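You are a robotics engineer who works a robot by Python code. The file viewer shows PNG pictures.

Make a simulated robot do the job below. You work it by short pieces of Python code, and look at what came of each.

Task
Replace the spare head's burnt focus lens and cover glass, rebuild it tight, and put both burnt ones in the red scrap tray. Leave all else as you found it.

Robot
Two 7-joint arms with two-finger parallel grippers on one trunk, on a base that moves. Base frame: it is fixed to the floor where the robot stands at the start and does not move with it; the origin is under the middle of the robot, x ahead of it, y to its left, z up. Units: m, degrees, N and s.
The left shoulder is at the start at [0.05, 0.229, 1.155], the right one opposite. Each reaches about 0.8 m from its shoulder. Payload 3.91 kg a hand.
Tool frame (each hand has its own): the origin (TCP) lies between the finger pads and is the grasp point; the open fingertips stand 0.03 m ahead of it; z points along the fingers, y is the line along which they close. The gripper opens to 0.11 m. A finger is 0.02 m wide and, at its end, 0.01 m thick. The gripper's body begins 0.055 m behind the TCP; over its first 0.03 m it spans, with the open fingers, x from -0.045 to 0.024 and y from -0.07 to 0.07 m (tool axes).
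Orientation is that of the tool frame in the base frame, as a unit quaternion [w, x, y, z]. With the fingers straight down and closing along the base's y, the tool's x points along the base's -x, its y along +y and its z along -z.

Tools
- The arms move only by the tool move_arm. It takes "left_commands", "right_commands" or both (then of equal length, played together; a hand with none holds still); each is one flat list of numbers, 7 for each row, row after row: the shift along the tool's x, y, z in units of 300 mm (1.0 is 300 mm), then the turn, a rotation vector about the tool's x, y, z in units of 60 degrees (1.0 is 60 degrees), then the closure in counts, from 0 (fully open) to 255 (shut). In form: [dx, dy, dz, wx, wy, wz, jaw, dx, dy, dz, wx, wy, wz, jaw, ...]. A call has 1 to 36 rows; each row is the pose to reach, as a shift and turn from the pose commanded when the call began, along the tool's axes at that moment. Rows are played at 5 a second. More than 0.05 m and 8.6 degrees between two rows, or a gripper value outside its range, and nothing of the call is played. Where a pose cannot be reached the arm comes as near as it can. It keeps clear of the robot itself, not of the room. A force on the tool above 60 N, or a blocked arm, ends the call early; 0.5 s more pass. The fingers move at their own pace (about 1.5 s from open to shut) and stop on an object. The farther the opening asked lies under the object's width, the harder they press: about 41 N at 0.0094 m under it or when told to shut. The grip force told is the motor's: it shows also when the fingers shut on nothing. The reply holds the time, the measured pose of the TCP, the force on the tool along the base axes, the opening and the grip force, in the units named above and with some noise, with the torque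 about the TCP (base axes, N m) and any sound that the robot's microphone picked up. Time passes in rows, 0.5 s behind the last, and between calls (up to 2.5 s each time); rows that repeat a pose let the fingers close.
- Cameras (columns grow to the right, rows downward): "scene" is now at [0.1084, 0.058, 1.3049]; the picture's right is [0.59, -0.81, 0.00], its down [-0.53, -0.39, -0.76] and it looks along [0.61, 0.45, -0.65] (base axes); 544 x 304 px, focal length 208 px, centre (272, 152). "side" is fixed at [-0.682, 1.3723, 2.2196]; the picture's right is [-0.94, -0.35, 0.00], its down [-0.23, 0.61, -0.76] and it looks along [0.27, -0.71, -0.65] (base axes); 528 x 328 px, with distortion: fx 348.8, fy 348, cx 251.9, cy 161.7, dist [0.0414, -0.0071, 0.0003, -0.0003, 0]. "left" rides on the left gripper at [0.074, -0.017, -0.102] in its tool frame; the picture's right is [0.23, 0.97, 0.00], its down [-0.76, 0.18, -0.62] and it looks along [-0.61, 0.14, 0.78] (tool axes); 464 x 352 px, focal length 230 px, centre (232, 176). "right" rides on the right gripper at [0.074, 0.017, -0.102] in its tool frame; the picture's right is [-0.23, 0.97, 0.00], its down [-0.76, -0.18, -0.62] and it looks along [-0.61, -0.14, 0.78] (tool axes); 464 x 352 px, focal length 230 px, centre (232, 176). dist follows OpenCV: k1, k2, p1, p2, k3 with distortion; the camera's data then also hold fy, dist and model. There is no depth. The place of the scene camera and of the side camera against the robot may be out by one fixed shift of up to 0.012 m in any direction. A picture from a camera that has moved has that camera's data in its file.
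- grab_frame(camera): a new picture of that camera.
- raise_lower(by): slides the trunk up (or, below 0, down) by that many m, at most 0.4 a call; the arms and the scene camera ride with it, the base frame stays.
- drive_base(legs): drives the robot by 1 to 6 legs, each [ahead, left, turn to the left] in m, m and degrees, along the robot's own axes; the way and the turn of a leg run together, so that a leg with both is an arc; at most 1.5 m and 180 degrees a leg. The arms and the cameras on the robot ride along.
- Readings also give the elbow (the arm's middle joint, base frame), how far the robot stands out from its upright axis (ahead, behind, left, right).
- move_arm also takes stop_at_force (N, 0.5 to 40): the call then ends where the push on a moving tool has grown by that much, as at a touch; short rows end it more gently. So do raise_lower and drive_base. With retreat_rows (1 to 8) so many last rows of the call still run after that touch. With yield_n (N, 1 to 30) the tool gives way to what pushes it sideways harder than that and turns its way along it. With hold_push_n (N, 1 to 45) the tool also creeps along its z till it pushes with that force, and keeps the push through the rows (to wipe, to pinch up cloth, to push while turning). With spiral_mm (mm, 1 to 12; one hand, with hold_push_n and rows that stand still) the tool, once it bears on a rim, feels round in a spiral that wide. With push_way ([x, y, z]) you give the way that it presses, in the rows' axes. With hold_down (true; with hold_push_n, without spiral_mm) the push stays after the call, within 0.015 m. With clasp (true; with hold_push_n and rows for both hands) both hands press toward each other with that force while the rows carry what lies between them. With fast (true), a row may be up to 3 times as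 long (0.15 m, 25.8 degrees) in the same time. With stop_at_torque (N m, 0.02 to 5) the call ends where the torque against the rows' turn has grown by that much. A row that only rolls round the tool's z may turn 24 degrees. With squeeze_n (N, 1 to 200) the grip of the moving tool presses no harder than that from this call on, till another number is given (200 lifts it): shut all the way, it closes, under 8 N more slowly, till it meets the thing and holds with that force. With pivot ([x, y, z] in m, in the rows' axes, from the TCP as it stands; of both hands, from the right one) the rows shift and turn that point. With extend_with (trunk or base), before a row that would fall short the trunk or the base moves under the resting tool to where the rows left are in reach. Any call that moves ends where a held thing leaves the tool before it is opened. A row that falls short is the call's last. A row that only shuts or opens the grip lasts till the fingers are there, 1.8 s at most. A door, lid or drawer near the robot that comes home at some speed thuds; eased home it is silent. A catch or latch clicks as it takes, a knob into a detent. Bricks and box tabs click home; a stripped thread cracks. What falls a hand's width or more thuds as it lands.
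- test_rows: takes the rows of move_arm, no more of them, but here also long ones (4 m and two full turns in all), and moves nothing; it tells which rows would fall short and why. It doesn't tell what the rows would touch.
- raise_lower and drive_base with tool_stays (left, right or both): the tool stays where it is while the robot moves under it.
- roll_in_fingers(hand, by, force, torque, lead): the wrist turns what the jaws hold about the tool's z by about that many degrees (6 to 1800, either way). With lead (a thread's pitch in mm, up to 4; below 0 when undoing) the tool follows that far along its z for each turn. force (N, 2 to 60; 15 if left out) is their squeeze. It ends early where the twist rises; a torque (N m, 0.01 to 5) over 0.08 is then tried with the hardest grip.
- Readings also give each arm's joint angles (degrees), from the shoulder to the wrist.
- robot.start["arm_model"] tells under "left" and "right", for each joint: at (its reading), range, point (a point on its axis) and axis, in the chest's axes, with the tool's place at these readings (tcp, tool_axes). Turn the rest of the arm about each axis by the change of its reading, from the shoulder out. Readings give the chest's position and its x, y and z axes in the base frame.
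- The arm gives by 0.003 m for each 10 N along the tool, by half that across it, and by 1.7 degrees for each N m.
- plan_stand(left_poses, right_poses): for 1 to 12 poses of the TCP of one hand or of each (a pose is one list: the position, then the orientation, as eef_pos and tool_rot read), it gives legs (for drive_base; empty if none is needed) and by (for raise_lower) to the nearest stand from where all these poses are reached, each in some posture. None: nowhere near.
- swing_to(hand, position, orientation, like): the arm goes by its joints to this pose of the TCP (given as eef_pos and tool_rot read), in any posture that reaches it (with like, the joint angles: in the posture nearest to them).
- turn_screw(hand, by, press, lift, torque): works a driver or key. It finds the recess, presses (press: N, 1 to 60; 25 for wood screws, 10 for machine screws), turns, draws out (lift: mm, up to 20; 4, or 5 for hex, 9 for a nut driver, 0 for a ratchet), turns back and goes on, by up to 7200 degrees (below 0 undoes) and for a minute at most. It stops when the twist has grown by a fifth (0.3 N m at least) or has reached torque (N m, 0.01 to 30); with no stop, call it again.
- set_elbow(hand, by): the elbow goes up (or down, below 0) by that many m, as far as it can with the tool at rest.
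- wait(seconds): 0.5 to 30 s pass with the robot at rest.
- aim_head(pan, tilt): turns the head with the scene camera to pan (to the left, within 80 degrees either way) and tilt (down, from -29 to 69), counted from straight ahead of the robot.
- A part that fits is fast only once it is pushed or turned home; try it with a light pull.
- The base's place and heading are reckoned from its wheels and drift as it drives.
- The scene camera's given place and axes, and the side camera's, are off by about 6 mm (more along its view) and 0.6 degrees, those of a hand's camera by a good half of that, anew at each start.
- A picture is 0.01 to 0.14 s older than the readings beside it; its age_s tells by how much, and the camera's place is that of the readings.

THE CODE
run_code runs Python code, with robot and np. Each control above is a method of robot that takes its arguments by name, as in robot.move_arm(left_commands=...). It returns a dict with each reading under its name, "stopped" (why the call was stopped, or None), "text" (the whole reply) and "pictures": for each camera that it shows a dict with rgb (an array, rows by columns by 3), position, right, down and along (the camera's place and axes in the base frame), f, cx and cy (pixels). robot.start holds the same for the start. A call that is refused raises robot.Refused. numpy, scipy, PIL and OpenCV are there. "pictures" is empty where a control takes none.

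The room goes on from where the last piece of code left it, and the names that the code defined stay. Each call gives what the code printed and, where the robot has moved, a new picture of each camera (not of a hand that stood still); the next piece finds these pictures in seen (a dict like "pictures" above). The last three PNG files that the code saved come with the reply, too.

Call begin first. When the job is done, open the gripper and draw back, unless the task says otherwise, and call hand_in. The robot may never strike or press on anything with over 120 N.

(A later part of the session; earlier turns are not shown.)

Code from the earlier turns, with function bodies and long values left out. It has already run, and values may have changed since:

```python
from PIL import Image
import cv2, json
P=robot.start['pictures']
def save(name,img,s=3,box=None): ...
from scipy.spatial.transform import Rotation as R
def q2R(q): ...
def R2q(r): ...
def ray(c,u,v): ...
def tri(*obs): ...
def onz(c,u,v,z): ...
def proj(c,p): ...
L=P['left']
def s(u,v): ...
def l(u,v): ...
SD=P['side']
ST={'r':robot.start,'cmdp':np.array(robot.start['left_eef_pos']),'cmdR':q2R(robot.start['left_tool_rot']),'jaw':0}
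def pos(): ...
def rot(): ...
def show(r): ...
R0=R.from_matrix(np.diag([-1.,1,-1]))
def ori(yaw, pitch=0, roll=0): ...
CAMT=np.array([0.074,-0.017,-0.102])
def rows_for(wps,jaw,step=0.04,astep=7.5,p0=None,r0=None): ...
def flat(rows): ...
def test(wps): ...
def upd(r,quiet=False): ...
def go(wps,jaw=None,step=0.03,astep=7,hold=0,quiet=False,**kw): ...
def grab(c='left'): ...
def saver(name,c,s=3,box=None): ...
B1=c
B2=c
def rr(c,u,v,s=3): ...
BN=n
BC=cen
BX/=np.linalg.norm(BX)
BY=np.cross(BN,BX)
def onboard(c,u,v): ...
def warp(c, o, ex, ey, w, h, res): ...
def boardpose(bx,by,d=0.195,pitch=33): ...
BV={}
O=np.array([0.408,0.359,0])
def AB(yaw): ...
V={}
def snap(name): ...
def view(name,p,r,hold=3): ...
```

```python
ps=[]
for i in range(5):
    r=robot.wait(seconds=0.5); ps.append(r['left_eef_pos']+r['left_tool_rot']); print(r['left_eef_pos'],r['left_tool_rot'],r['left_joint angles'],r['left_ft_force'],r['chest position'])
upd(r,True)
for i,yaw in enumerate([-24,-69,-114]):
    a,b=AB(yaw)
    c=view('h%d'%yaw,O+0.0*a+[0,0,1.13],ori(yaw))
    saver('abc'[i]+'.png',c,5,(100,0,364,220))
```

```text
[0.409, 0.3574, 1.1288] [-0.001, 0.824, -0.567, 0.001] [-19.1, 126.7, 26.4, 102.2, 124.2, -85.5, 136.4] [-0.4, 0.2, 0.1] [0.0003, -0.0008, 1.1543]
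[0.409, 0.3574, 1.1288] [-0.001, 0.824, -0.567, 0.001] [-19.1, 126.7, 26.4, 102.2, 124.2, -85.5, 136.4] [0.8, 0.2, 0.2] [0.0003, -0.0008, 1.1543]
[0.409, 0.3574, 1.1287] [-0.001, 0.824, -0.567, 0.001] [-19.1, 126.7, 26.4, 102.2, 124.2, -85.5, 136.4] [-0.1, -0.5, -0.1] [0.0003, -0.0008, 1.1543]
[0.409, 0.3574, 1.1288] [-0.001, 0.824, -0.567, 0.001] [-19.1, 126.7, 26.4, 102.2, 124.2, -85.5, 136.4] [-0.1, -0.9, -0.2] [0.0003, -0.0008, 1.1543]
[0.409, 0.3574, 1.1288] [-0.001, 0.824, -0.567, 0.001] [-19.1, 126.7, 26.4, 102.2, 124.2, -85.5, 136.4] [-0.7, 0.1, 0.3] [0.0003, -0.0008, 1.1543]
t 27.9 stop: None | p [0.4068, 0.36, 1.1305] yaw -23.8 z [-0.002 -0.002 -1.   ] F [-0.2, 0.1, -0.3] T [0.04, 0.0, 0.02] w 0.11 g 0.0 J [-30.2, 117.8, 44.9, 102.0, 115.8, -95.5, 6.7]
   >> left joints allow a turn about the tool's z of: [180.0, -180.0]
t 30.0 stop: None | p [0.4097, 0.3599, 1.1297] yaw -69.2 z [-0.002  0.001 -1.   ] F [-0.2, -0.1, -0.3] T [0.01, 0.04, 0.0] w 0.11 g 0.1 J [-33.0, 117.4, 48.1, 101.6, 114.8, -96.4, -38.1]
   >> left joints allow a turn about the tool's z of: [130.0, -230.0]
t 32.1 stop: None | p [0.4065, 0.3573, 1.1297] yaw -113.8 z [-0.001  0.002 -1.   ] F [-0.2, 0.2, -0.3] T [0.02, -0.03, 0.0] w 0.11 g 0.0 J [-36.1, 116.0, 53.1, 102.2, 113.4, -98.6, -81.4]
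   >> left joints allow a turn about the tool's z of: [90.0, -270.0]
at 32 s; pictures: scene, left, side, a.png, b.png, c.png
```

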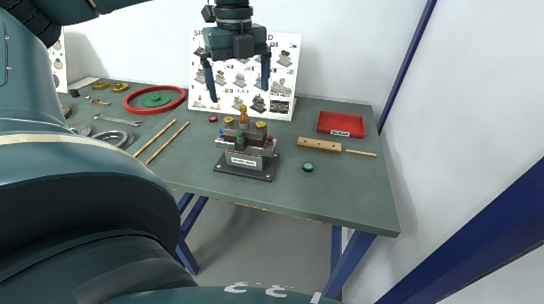

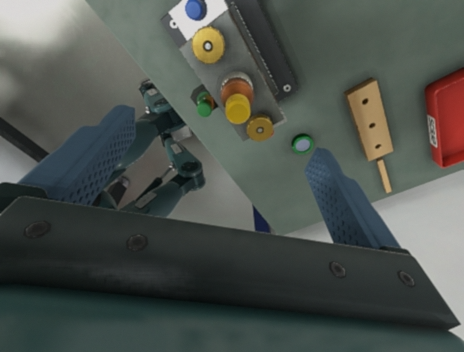

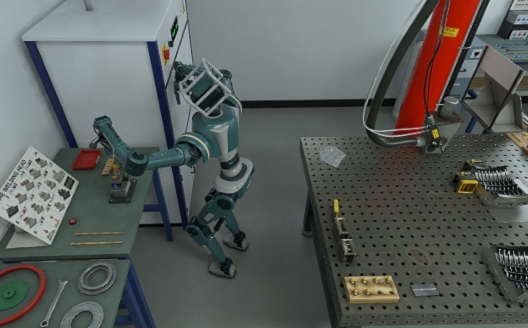

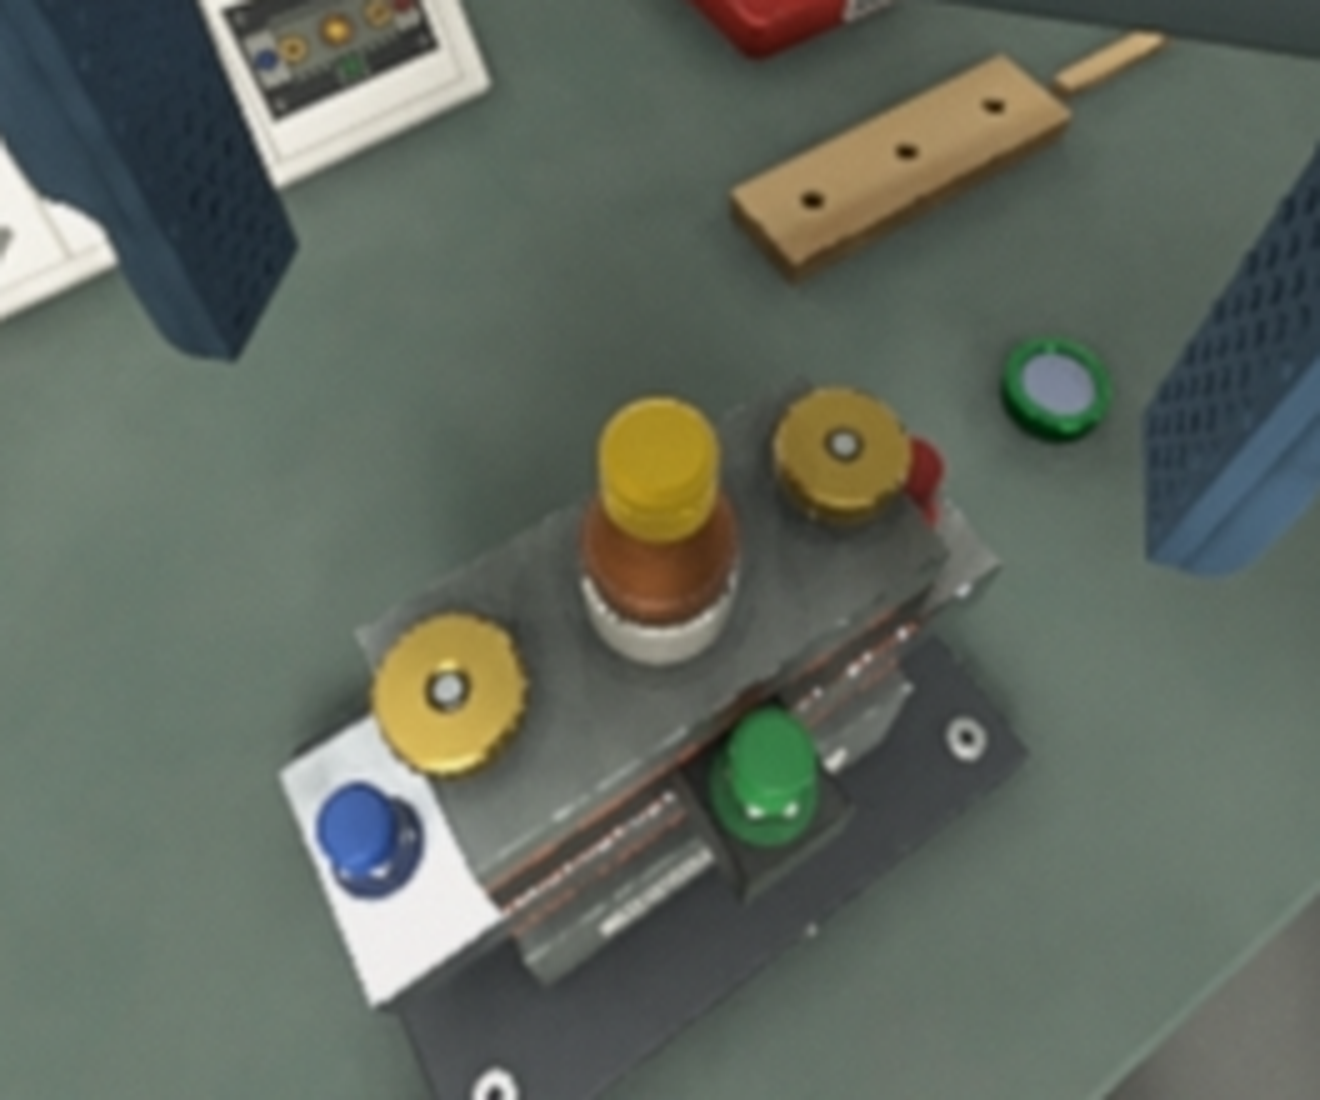

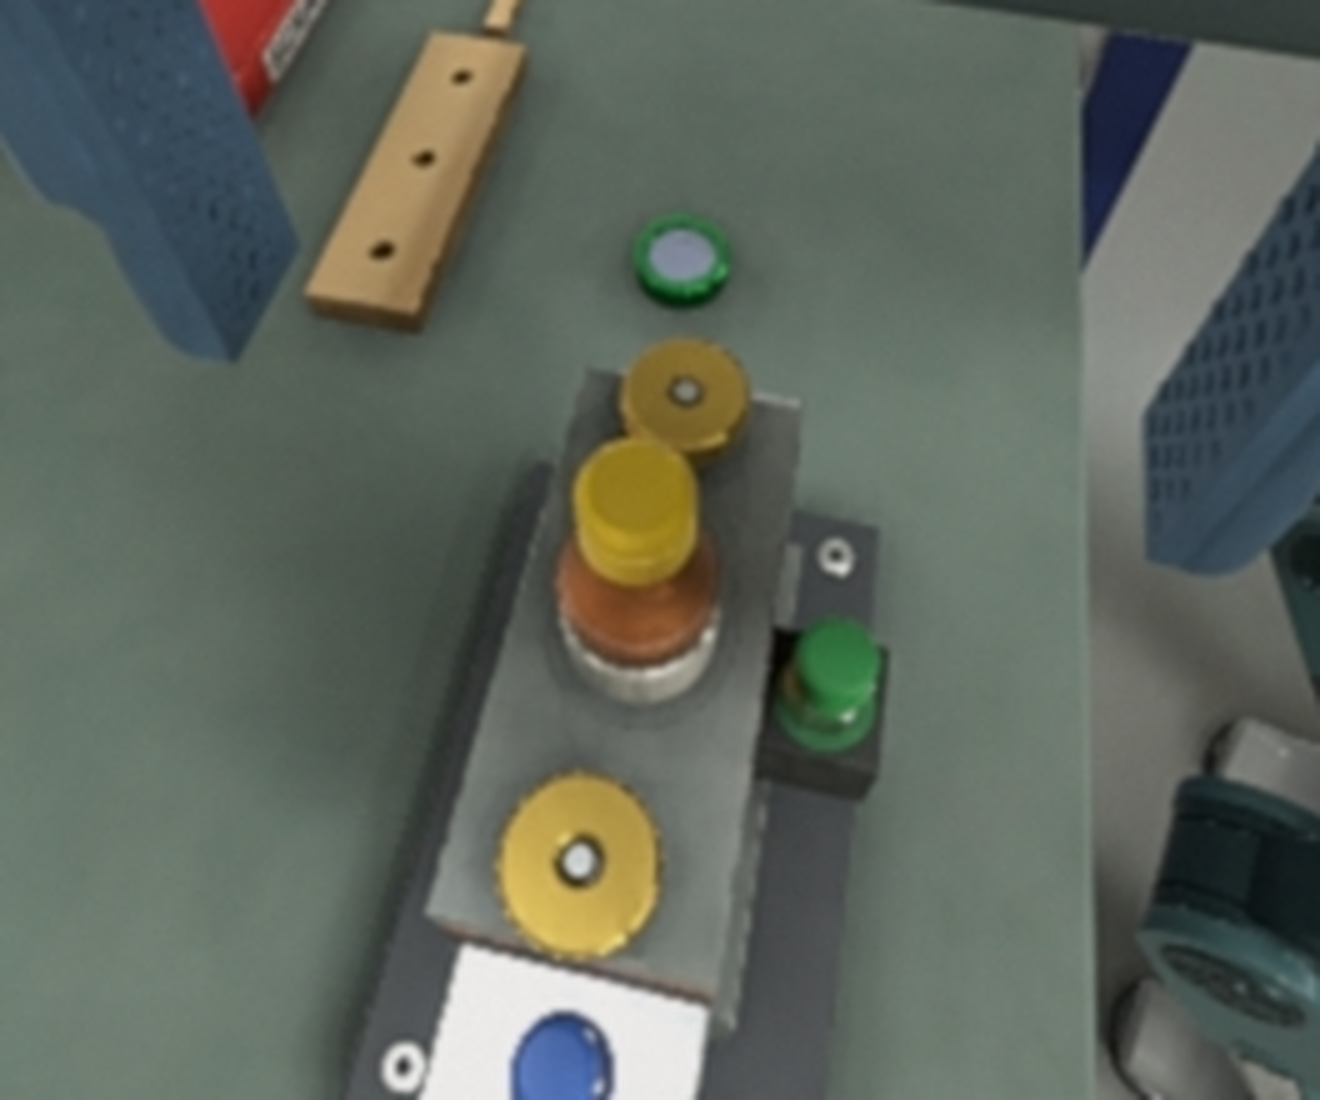

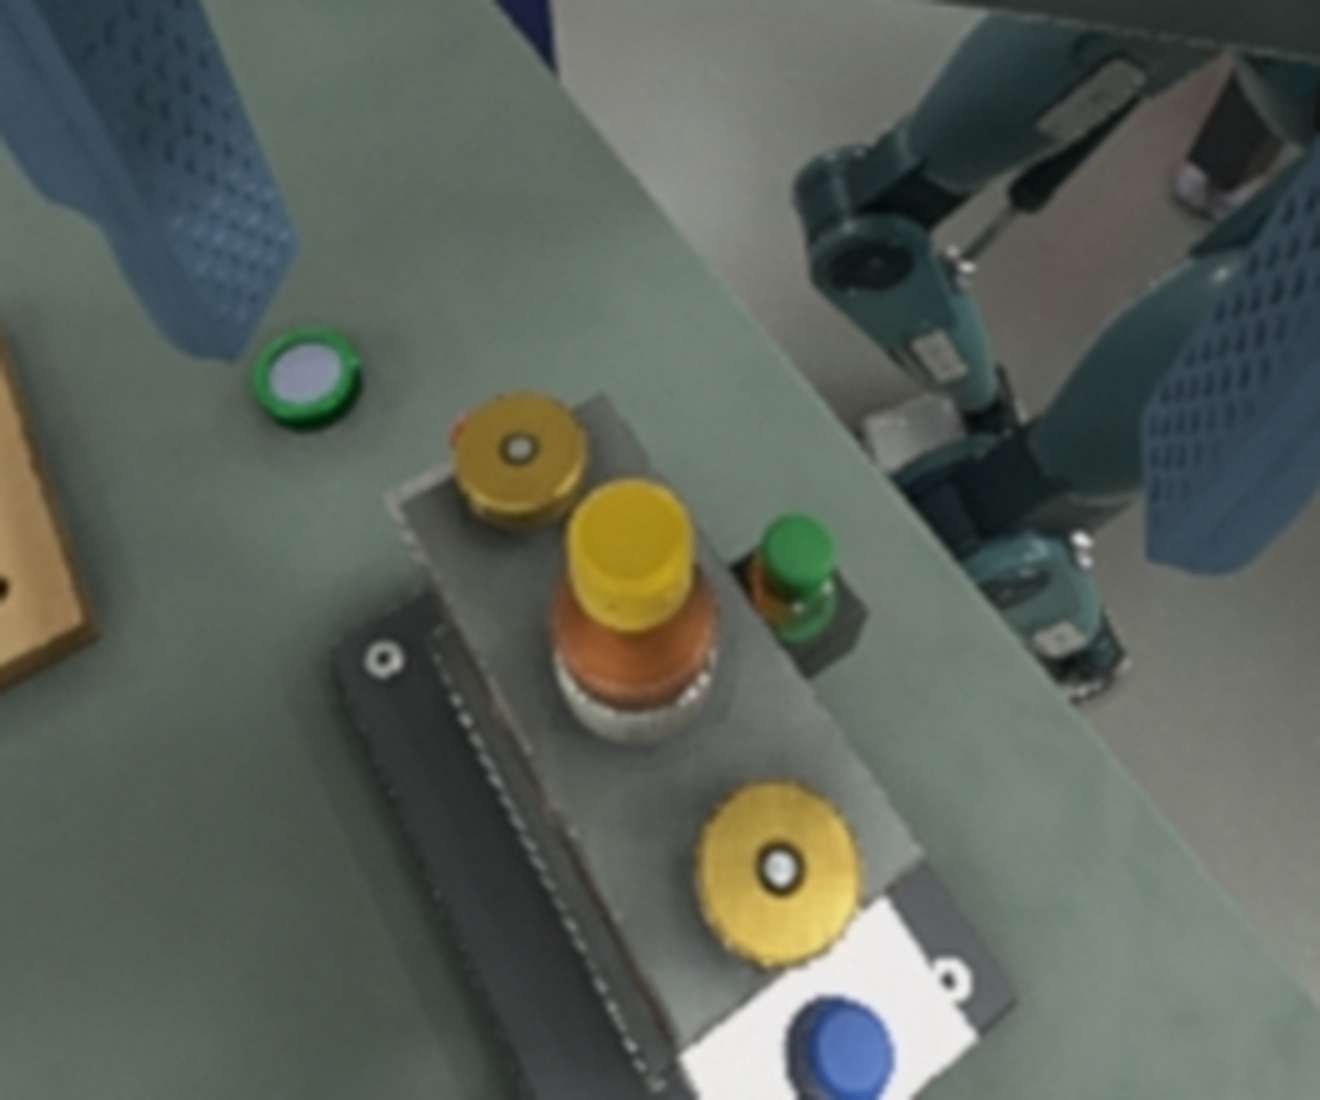

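```python
from scipy.optimize import least_squares
V['start']=L;V['B1']=B1;V['B2']=B2
def cc(x,y): return (364-x/5,220-y/5)
raw={'h21':dict(sL=(461,513),sR=(915,607),yel=(688,457),FL=(369,858),FR=(930,999),grn=(641,782),blu=(372,562),red=(1009,700)),
'h66':dict(sL=(592,412),sR=(865,808),yel=(724,484),FL=(433,635),grn=(541,719),red=(926,990),rl=(800,63)),
'h111':dict(sL=(759,397),sR=(669,873),yel=(733,497),FL=(610,505),BL=(883,562),FR=(461,1074),grn=(526,580)),
'h-24':dict(sL=(448,690),sR=(844,444),yel=(659,451),FR=(966,738),grn=(772,752),blu=(356,822),h1=(812,200),h2=(906,152),h3=(993,105),gl=(1057,384)),
'h-69':dict(sL=(579,861),sR=(686,391),yel=(636,487),FR=(835,556),BL=(403,1067),grn=(838,656),h1=(382,250),h2=(424,158),h3=(461,77),gl=(682,256)),
'h-114':dict(sL=(780,868),sR=(520,448),yel=(631,531),FL=(949,980),grn=(798,547),gl=(305,374),blu=(850,1049))}
OBS=[(v,k,*cc(*xy)) for v,d in raw.items() for k,xy in d.items() if k!='rl']
OBS+=[('start',k,x/3,y/3) for k,(x,y) in dict(sL=(642,492),sR=(410,521),FL=(705.5,237),FR=(404,286),h1=(397,575),h2=(331,582)).items()]
CAL=np.zeros(6)
def fix(c,cal=None):
    cal=CAL if cal is None else cal
    M=np.array([c['right'],c['down'],c['along']]).T
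    M2=M@R.from_rotvec(cal[3:6]).as_matrix()
    d=dict(c);d['position']=c['position']+M@cal[:3];d['right'],d['down'],d['along']=M2.T
    return d
def bundle(OBS):
    names=sorted({o[1] for o in OBS})
    x0=[tri(*[(V[v],u,w) for v,k,u,w in OBS if k==n])[0] for n in names]
    def f(x):
        cams={v:fix(V[v],x[:6]) for v in {o[0] for o in OBS}}
        res=[proj(cams[v],x[6+3*names.index(k):9+3*names.index(k)])-[u,w] for v,k,u,w in OBS]
        return np.r_[np.concatenate(res),x[:3]/0.003*0.3,x[3:6]/0.006*0.3]
    so=least_squares(f,np.r_[np.zeros(6),np.concatenate(x0)],x_scale=0.001)
    res=so.fun[:-6].reshape(-1,2)
    cov=np.linalg.inv(so.jac.T@so.jac)*np.mean(res**2)
    print('rms',np.sqrt(np.mean(res**2)),'cal',so.x[:3].round(4),np.degrees(so.x[3:6]).round(2),'sd',np.sqrt(np.diag(cov))[:9].round(4))
    for v in sorted({o[0] for o in OBS}):
        m=[i for i,o in enumerate(OBS) if o[0]==v];print(v,res[m].mean(0).round(2),res[m].std(0).round(2))
    return so.x[:6],{n:so.x[6+3*i:9+3*i] for i,n in enumerate(names)}
CAL,PT=bundle(OBS)
for k,p in PT.items():print(k,p.round(4))
d=PT['sL']-PT['sR'];print(np.linalg.norm(d),np.degrees(np.arctan2(d[1],d[0]))-90)
d=PT['FL']-PT['FR'];print(np.linalg.norm(d),np.degrees(np.arctan2(d[1],d[0]))-90)
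```

```text
rms 0.31710483349530977 cal [0.0021 0.0005 0.0026] [-0.02  0.42 -0.41] sd [0.0002 0.002  0.0025 0.0022 0.0014 0.0018 0.0004 0.0005 0.0037]
h-114 [-0.1   0.04] [0.06 0.16]
h-24 [ 0.01 -0.16] [0.24 0.16]
h-69 [ 0.14 -0.19] [0.12 0.23]
h111 [ 0.57 -0.08] [0.41 0.22]
h21 [-0.34  0.19] [0.22 0.3 ]
h66 [-0.38  0.31] [0.2  0.18]
start [0.05 0.06] [0.18 0.08]
BL [0.4257 0.4448 0.898 ]
FL [0.3481 0.4128 0.8976]
FR [0.403  0.2802 0.8979]
blu [0.389  0.424  0.9945]
gl [0.5041 0.212  0.8955]
grn [0.3813 0.3487 1.0214]
h1 [0.5926 0.2726 0.899 ]
h2 [0.6106 0.2304 0.8975]
h3 [0.6237 0.192  0.9031]
red [0.4391 0.301  0.9948]
sL [0.3984 0.4013 1.0302]
sR [0.4305 0.3237 1.0301]
yel [0.4143 0.3622 1.0725]
0.0839520208026837 22.494556996967006
0.14348922495151314 22.521529641014354
at 32 s; pictures: none, as the robot has not moved
```

```python
O=np.array([0.4144,0.3625,0]);YAW=22.5
A_,B_=AB(YAW)
def H(a,b,z): return O+a*A_+b*B_+np.array([0,0,z])
def toH(p): 
    d=np.array(p)-O; return np.array([d@A_,d@B_,d[2]])
def err(p,r): return (toH(pos())-toH(p))*1000, np.degrees((rot()*r.inv()).as_rotvec())
tp,tr=H(0,0.10,1.13),ori(YAW-90)
go([(tp,tr)],hold=2,quiet=True);print(*[e.round(2) for e in err(tp,tr)],ST['r']['chest position'])
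for i in range(4):
    go([(tp,tr)],hold=1,quiet=True);print(*[e.round(2) for e in err(tp,tr)],ST['r']['chest position'],ST['r']['t'])
for d in [0.0003,0.0003,0.0003,-0.0003,-0.0003,-0.0003]:
    upd(robot.move_arm(left_commands=[d/0.3,0,0,0,0,0,0]),True);print(d,*[e.round(2) for e in err(tp,tr)])
```

```text
[1.1  1.18 0.3 ] [-0.57 -0.03 -0.07] [-0.0005, -0.0005, 1.1524]
[-1.   -0.76 -0.4 ] [ 0.13 -0.22 -0.17] [-0.0005, -0.0006, 1.1524] 34.5
[ 0.61 -1.32 -0.7 ] [ 0.13 -0.22 -0.17] [-0.0005, -0.0005, 1.1525] 35.0
[0.31 1.62 0.4 ] [0.19 0.7  0.5 ] [-0.0004, -0.0005, 1.1524] 35.5
[-0.18  0.95  0.  ] [ 0.13 -0.22 -0.07] [-0.0006, -0.0005, 1.1525] 36.0
0.0003 [-0.18  0.95 -0.1 ] [ 0.13 -0.22 -0.07]
0.0003 [-0.46  1.07  0.2 ] [ 0.03 -0.16 -0.07]
0.0003 [-0.46  1.07  0.2 ] [ 0.03 -0.16 -0.07]
-0.0003 [ 0.05 -0.33  0.8 ] [ 0.13 -0.22 -0.07]
-0.0003 [-0.05 -0.29  0.7 ] [ 0.03 -0.16 -0.07]
-0.0003 [ 0.05 -0.33  0.7 ] [ 0.03 -0.16 -0.07]
at 38 s; pictures: scene, left, side
```

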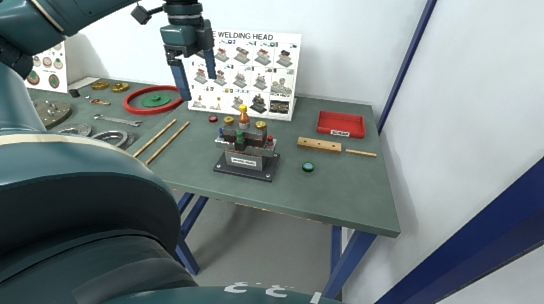

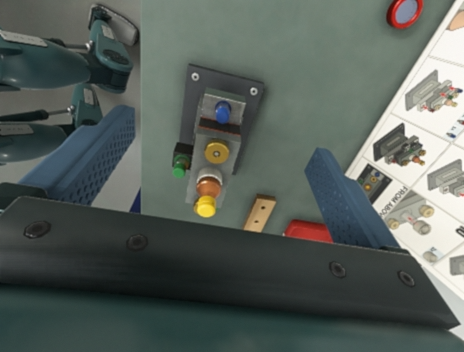

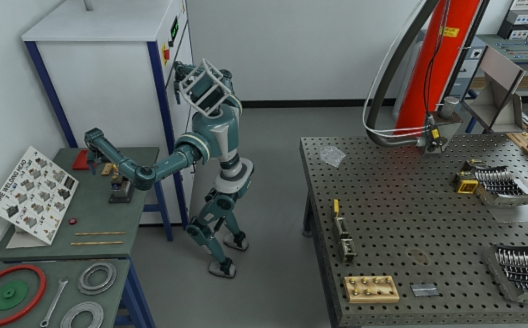

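```python
def campose(cam,r): return np.array(cam)-r.apply(CAMT),r
p,r=campose(H(0.0,0.235,1.09),ori(YAW-90,40));print(toH(p))
go([(H(0,0.16,1.13),ori(YAW-90,10))],quiet=True)
c=view('sideL',p,r);saver('a.png',c,6,(120,0,344,200))
p,r=campose(H(-0.135,0.165,1.10),ori(YAW-50,38));print(toH(p))
c=view('sideFL',p,r);saver('b.png',c,6,(120,0,344,200))
```

```text
[0.017      0.11274838 1.05942975]
t 41.0 stop: None | p [0.3874, 0.4723, 1.0615] yaw -67.7 z [ 0.252 -0.596 -0.763] F [-0.5, 0.6, 0.3] T [-0.01, -0.02, 0.0] w 0.11 g 0.0 J [-27.5, 83.4, 42.7, 89.5, 121.8, -90.4, -67.5]
   >> left joints allow a turn about the tool's z of: [100.0, -240.0]
[-0.04412907  0.08315154  1.06518185]
t 42.9 stop: None | p [0.3422, 0.4211, 1.0623] yaw -27.6 z [ 0.546 -0.284 -0.788] F [-0.7, -0.1, 0.5] T [0.01, -0.05, -0.02] w 0.11 g 0.0 J [-32.0, 63.3, 62.4, 125.2, 94.1, -87.5, -11.7]
   >> left joints allow a turn about the tool's z of: [160.0, -180.0]
at 43 s; pictures: scene, left, side, a.png, b.png
```

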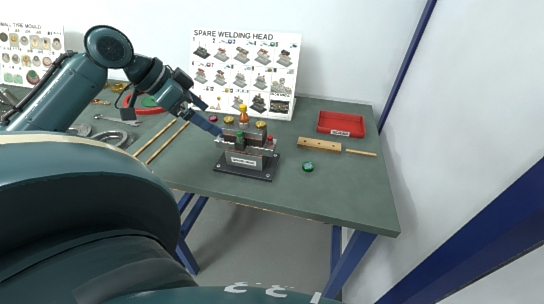

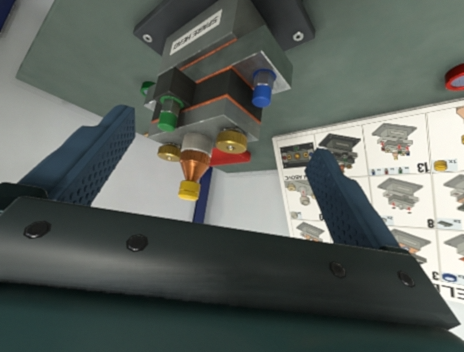

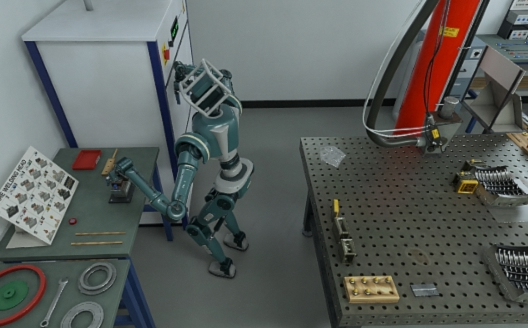

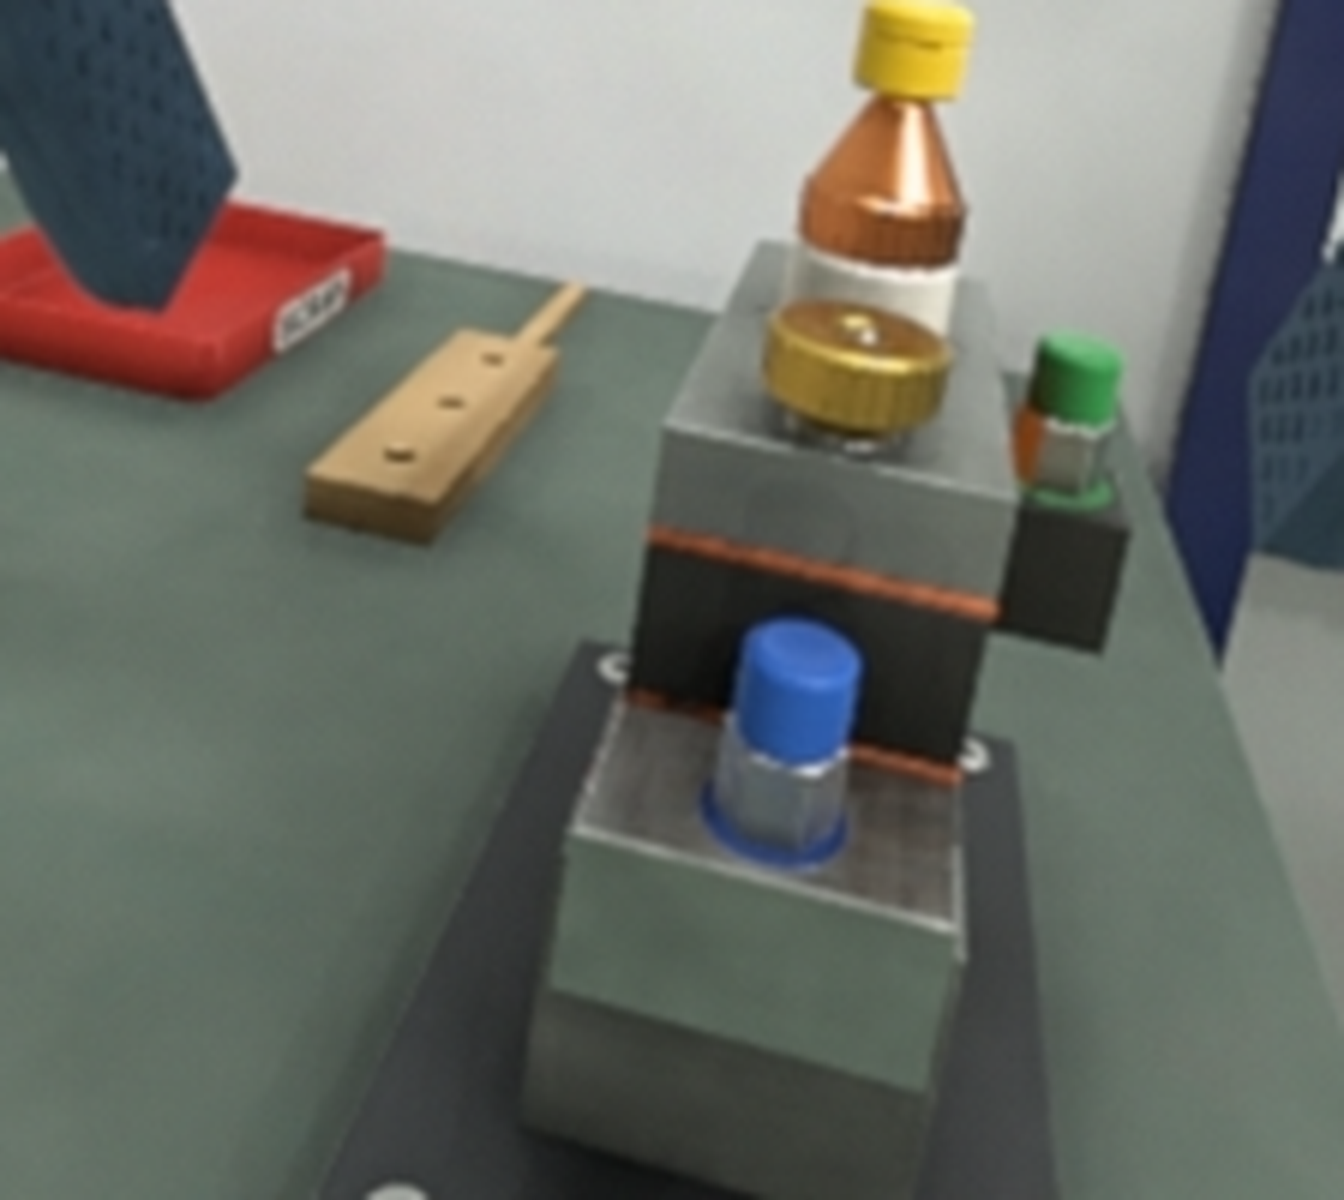

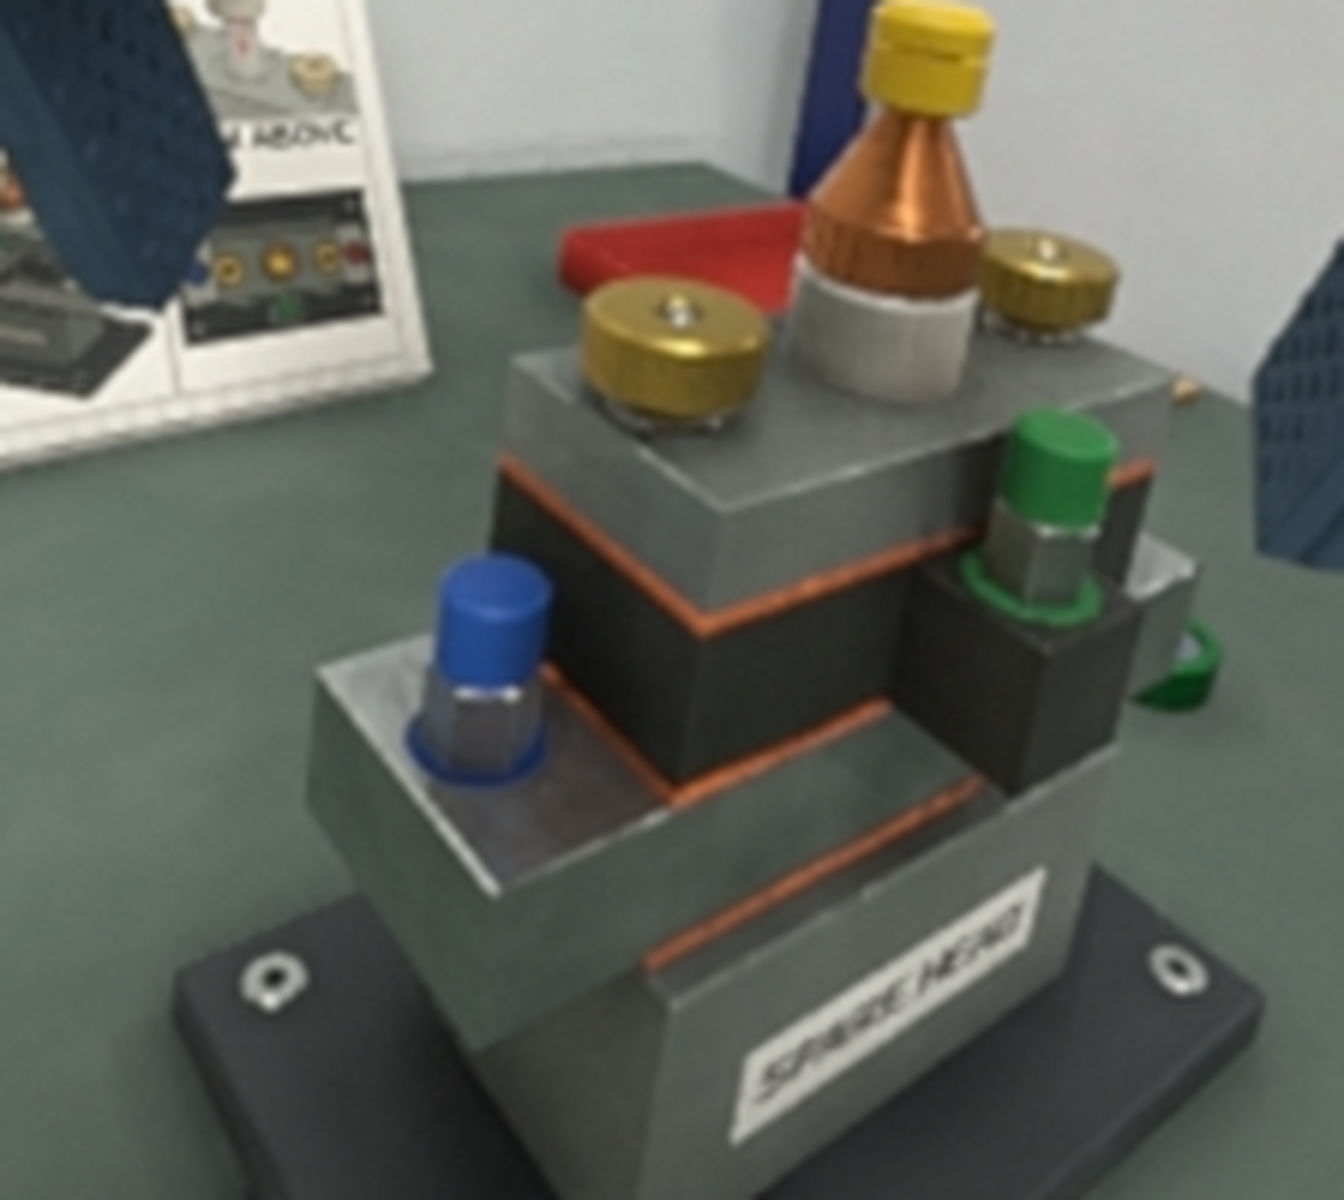

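```python
def c6(x,y): return (344-x/6,200-y/6)
raw6={'sideL':dict(sL=(864,331),blu=(803,650),grn=(1081,351),h1=(398,455),h2=(450,402),h3=(492,358),tBL=(667,422),tFL=(1017,495),lBL=(572,828),lFL=(960,934)),
'sideFL':dict(sL=(678,309),sR=(1046,248),BL=(275,977),FR=(1178,970),tBL=(514,357),tFL=(723,508),tFR=(1171,378),lBL=(317,672),lFL=(497,892),lFR=(1195,568),blu=(497,582),grn=(1066,430))}
raw5={'h21':dict(tFL=(388,657),tFR=(945,786),lFL=(303,693),lFR=(1040,866)),'h111':dict(tFR=(513,921),tBR=(806,1000),tFL=(650,377),tBL=(868,409)),
'h-69':dict(tBL=(426,913),tFR=(800,404),tBR=(587,372)),'h-114':dict(tFR=(604,395),tFL=(924,851)),'h66':dict(tBR=(999,803)),'h-24':dict(tBL=(356,632),lFL=(374,1006),lBL=(279,775),lFR=(1000,566))}
OBS2=OBS+[(v,k,*c6(*xy)) for v,d in raw6.items() for k,xy in d.items()]+[(v,k,*cc(*xy)) for v,d in raw5.items() for k,xy in d.items()]
CAL,PT=bundle(OBS2)
for k,p in PT.items():print(k,(toH(p)*1000).round(1))
def onplane(c,u,v,p0,n):
    o,d=ray(fix(c),u,v);return o+d*((p0-o)@n)/(d@n)
c=V['sideFL'];pl=PT['tFL']
for nm,xy in dict(g1top=(707,616),g1bot=(705,636),g2top=(677,785),g2bot=(675,803),g3top=(648,955),g3bot=(647,972),lugL=(925,566),lugLb=(888,700)).items():
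    print(nm,(toH(onplane(c,*c6(*xy),pl,A_))*1000).round(1))
```

```text
rms 0.3592474590967485 cal [ 0.0021 -0.0008  0.0048] [ 0.09  0.4  -0.29] sd [0.0002 0.0006 0.0007 0.0015 0.0013 0.0011 0.0004 0.0003 0.0006]
h-114 [-0.08  0.09] [0.21 0.16]
h-24 [ 0.1  -0.16] [0.33 0.23]
h-69 [ 0.05 -0.25] [0.21 0.35]
h111 [ 0.41 -0.04] [0.47 0.34]
h21 [-0.28  0.26] [0.28 0.38]
h66 [-0.36  0.32] [0.19 0.18]
sideFL [-0.24 -0.07] [0.32 0.26]
sideL [ 0.17 -0.04] [0.28 0.3 ]
start [0.15 0.16] [0.21 0.23]
BL [ 42.4  72.  893.5]
FL [-42.1  72.2 893.5]
FR [-42.4 -72.  893.3]
blu [3.000e-01 6.670e+01 9.921e+02]
gl [  25.2 -174.4  890.6]
grn [ -36.     0.  1018.1]
h1 [ 130.2 -151.6  895.3]
h2 [ 129.2 -195.8  895.9]
h3 [ 128.8 -239.8  897.2]
lBL [ 24.4  78.7 967.6]
lFL [-23.6  78.8 967.7]
lFR [-23.8 -78.6 967.5]
red [-9.000e-01 -6.640e+01  9.914e+02]
sL [1.0000e-01 4.2000e+01 1.0275e+03]
sR [-1.0000e-01 -4.2000e+01  1.0274e+03]
tBL [  23.7   51.9 1012.5]
tBR [  23.9  -52.3 1009.7]
tFL [ -23.6   51.4 1012.1]
tFR [ -23.5  -51.7 1011.5]
yel [-2.0000e-01 -3.0000e-01  1.0697e+03]
g1top [-23.6  51.7 996.9]
g1bot [-23.6  51.4 994. ]
g2top [-23.6  52.  971.9]
g2bot [-23.6  51.8 969.1]
g3top [-23.6  52.  944.8]
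g3bot [-23.6  51.7 941.8]
lugL [-23.6   8.1 992. ]
lugLb [-23.6  10.3 969.9]
at 43 s; pictures: none, as the robot has not moved
```

```python
np.set_printoptions(suppress=True,linewidth=150)
go([(H(-0.03,0.13,1.11),ori(YAW-40,20)),(H(-0.0,0.2,1.10),ori(YAW,0))])
print(ST['r']['left_elbow'])
upd(robot.set_elbow(hand='left',by=0.2));print(ST['r']['left_elbow'])
c=view('rail1',H(-0.04,0.29,1.05),ori(YAW));saver('a.png',c,3)
c=view('rail2',H(0.04,0.24,1.02),ori(YAW-90));saver('b.png',c,3)
```

```text
t 45.9 stop: None | p [0.3371, 0.5496, 1.1003] yaw 22.4 z [ 0.004  0.003 -1.   ] F [0.9, -1.0, 0.6] T [-0.04, 0.0, 0.01] w 0.11 g 0.0 J [-35.1, 89.3, 61.0, 92.7, 90.5, -115.7, 24.7]
   >> left joints allow a turn about the tool's z of: [10.0, -10.0]
[0.0628, 0.5413, 1.1581]
t 46.3 stop: None | p [0.3372, 0.5495, 1.1004] yaw 22.3 z [ 0.005  0.005 -1.   ] F [-0.4, 0.0, 0.5] T [-0.03, -0.01, 0.01] w 0.11 g 0.0 J [-35.1, 89.3, 61.0, 92.8, 90.5, -115.7, 24.6]
   >> left hand out of reach, approached as far as the arm can: row 1
[0.0628, 0.5413, 1.1581]
t 47.8 stop: None | p [0.2691, 0.6145, 1.0509] yaw 22.7 z [-0.007 -0.004 -1.   ] F [-0.6, 0.1, -0.5] T [0.02, 0.01, 0.0] w 0.11 g 0.2 J [-54.5, 75.9, 79.1, 92.1, 82.2, -114.4, 9.9]
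   >> left joints allow a turn about the tool's z of: [180.0, -160.0]
t 51.1 stop: None | p [0.3598, 0.5982, 1.0206] yaw -67.4 z [-0.004  0.001 -1.   ] F [0.3, -0.7, -0.1] T [0.0, -0.04, -0.01] w 0.11 g 0.1 J [-50.1, 90.1, 60.1, 82.4, 88.7, -100.1, -75.0]
   >> left joints allow a turn about the tool's z of: [90.0, -240.0]
at 51 s; pictures: scene, left, side, a.png, b.png
```

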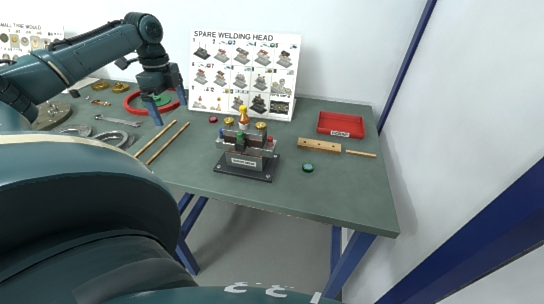

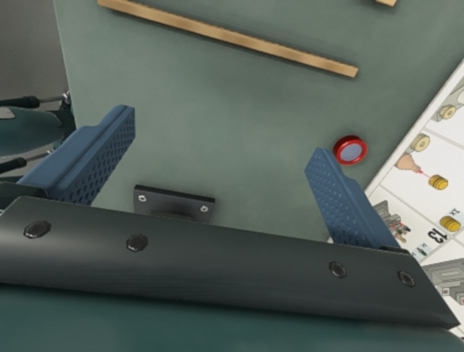

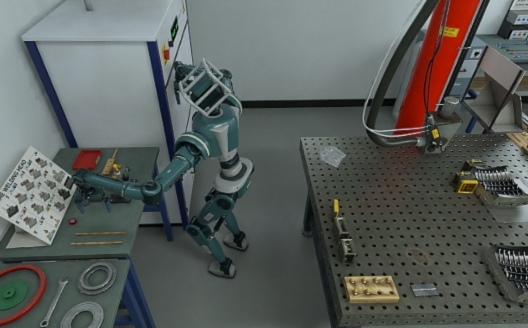

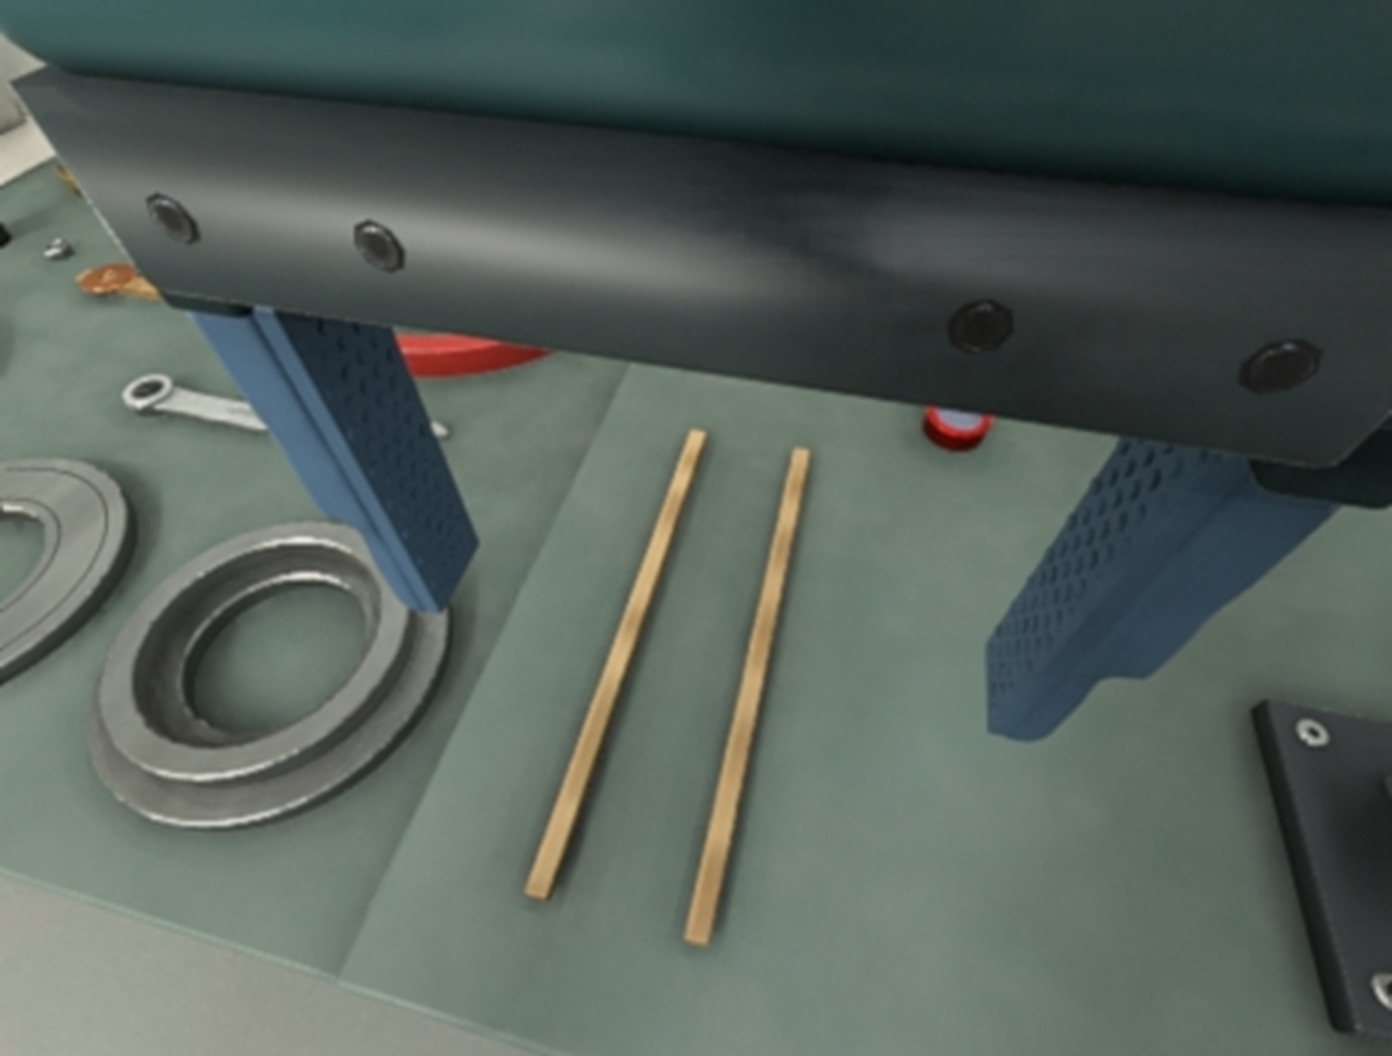

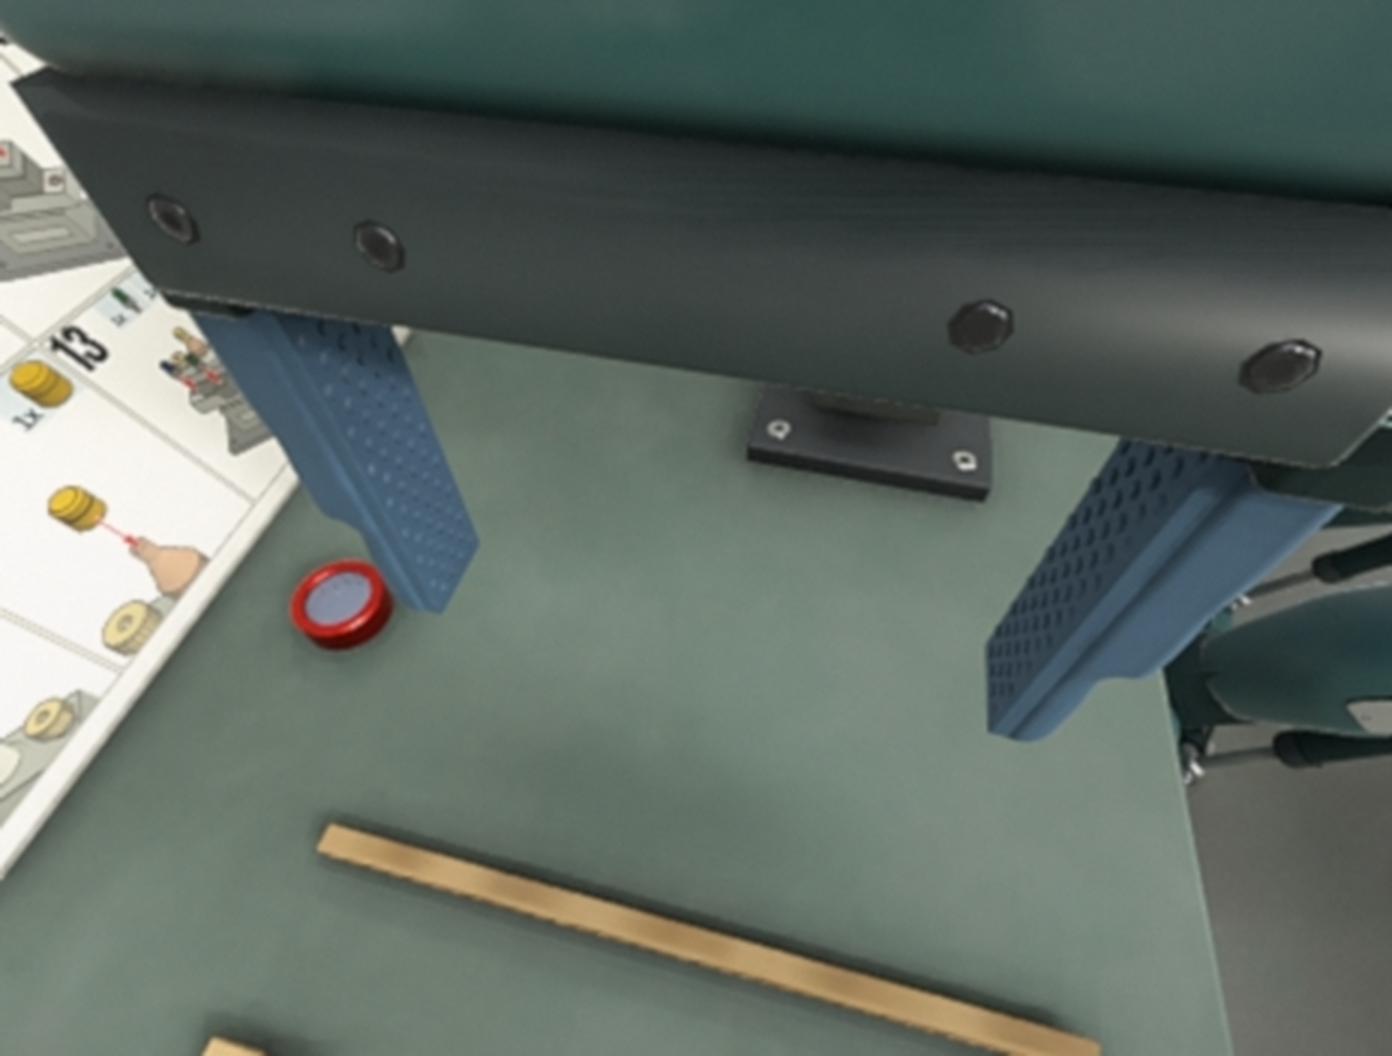

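```python
RC=P['right']
for uv in [(275,3),(268,14),(100,150)]: print(toH(onz(RC,*uv,0.0)).round(3))
print('right tcp',toH(ST['r']['right_eef_pos']).round(3),'elbow',toH(ST['r']['right_elbow']).round(3),'robot',toH([0,0,0]).round(3))
r1,r2=fix(V['rail1']),fix(V['rail2'])
def T(*o): 
    p,e=tri(*o); return (toH(p)*1000).round(1),e
print('redlens',T(rr(r2,338,594),(fix(V['h66']),*cc(800,63))))
print('rail near far end',T(rr(r1,801,450),rr(r2,325,838),(fix(V['h111']),*cc(1203,125))))
print('rail near near end',T(rr(r1,696,941),rr(r2,1098,1052),(fix(V['h111']),*cc(643,45))))
for xy in [(697,431),(537,895),(801,450),(696,941)]: print((toH(onz(*rr(r1,*xy),0.889))*1000).round(1))
save('a.png',seen['side']['rgb'],7,(130,0,260,150))
```

```text
[-0.201 -0.453  0.   ]
[-0.185 -0.496  0.   ]
[-0.193 -1.684  0.   ]
right tcp [-0.275 -0.622  1.111] elbow [-0.536 -0.714  1.186] robot [-0.522 -0.176  0.   ]
redlens (array([190.4, 203.6, 894.2]), [0.0014, 0.0014])
rail near far end (array([150.9, 282.5, 887.6]), [0.0009, 0.0003, 0.0007])
rail near near end (array([-78.9, 282. , 887.2]), [0.001, 0.001, 0.0004])
[149.3 338.4 889. ]
[-79.6 337.9 889. ]
[148.3 282.3 889. ]
[-79.8 282.7 889. ]
at 51 s; pictures: a.png
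```

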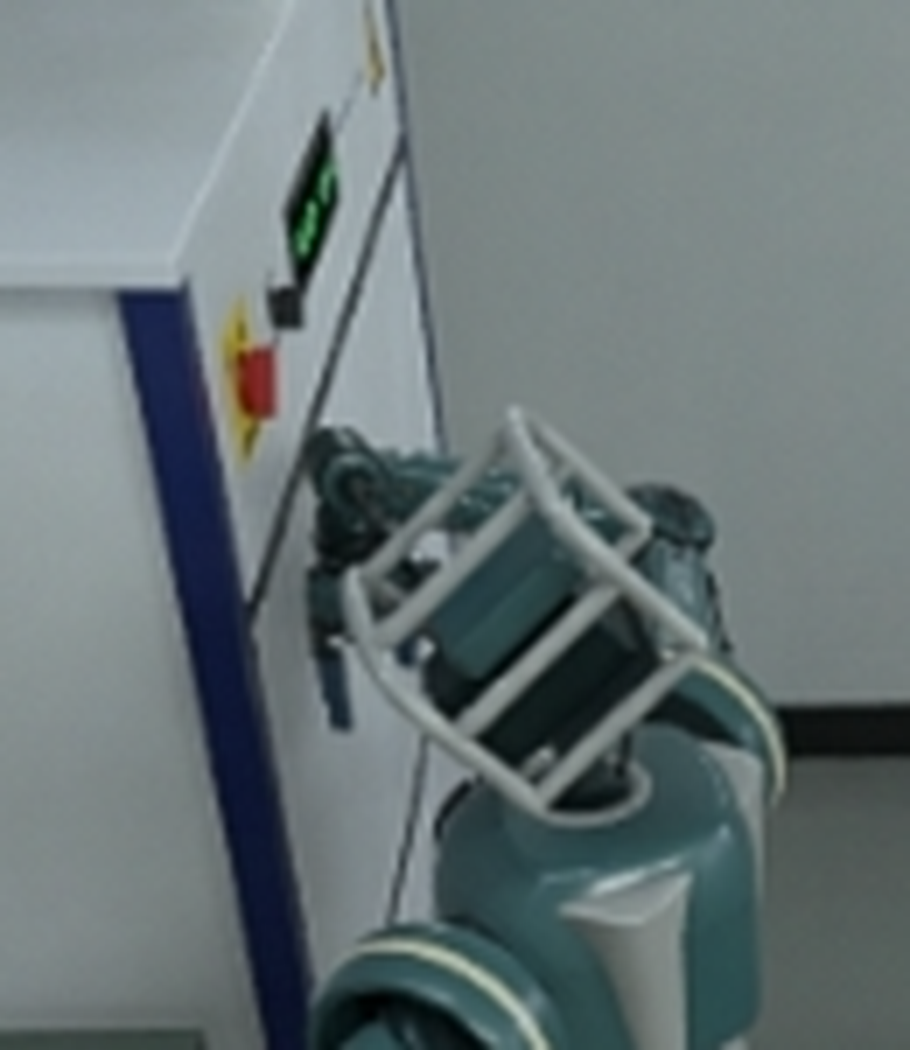

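```python
for nm,xy in dict(ltoe=(1042,1045),rtoe=(1117,905),leg=(850,903),cab=(930,850)).items(): print(nm,toH(onz(SD,xy[0]/5,60+xy[1]/5,0.0)).round(3))
print('lknee',T((SD,965/5,60+852/5),(fix(V['h-114']),*cc(868,265))))
def rmove(dp,n):
    d=R0.inv().apply(dp)/0.3
    return robot.move_arm(right_commands=flat([list(d*(i+1)/n)+[0,0,0,0] for i in range(n)]))
dp=-0.13*A_+np.array([0,0,-0.14])+(-0.02)*B_
print(robot.test_rows(right_commands=list(R0.inv().apply(dp)/0.3)+[0,0,0,0])['text'])
r=rmove(dp,8);print(r['text'])
upd(r,True)
print('right tcp',toH(ST['r']['right_eef_pos']).round(3),'elbow',toH(ST['r']['right_elbow']).round(3))
```

```text
ltoe [-0.364 -0.079  0.   ]
rtoe [-0.465 -0.32   0.   ]
leg [-0.052 -0.34   0.   ]
cab [-0.164 -0.439  0.   ]
lknee (array([-331.2, -192. ,  474.2]), [0.1157, 0.1157])
every row is in reach
t: 53.2
left_eef_pos: [0.3597, 0.5983, 1.0207]
left_tool_rot: [-0.002, 0.553, 0.833, -0.001]
left_ft_force: [0.2, -0.4, 0.5]
left_ft_torque: [-0.02, 0.02, -0.01]
left_gripper_width: 0.11
left_finger_force: 0.0
left_joint angles: [-50.1, 90.1, 60.1, 82.4, 88.7, -100.1, -75.0]
left_elbow: [0.0718, 0.5392, 1.1596]
right_eef_pos: [0.2865, -0.3855, 0.9693]
right_tool_rot: [0.0, 0.001, 1.0, 0.001]
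right_ft_force: [-0.3, -0.2, -0.6]
right_ft_torque: [0.0, 0.02, 0.0]
right_gripper_width: 0.1103
right_finger_force: 0.1
right_joint angles: [82.3, 97.6, -82.0, 131.9, -88.9, 89.5, -145.6]
right_elbow: [0.0285, -0.5401, 1.1618]
right joints allow a turn about the tool's z of: [310.0, -20.0]
trunk travel left (down, up): [-0.375, 0.128]
robot x, y, heading: [0.0004, -0.0009, 0.1]
stands out: [0.429, 0.295, 0.686, 0.601]
chest position: [0.0015, 0.0004, 1.1555]
chest axes: [[1.0, 0.0, -0.0001], [0.0, 1.0, 0.0], [0.0001, 0.0, 1.0]]
head pan, tilt: [36.2, 40.7]
right tcp [-0.404 -0.642  0.969] elbow [-0.702 -0.686  1.162]
at 53 s; pictures: scene, right, side
```

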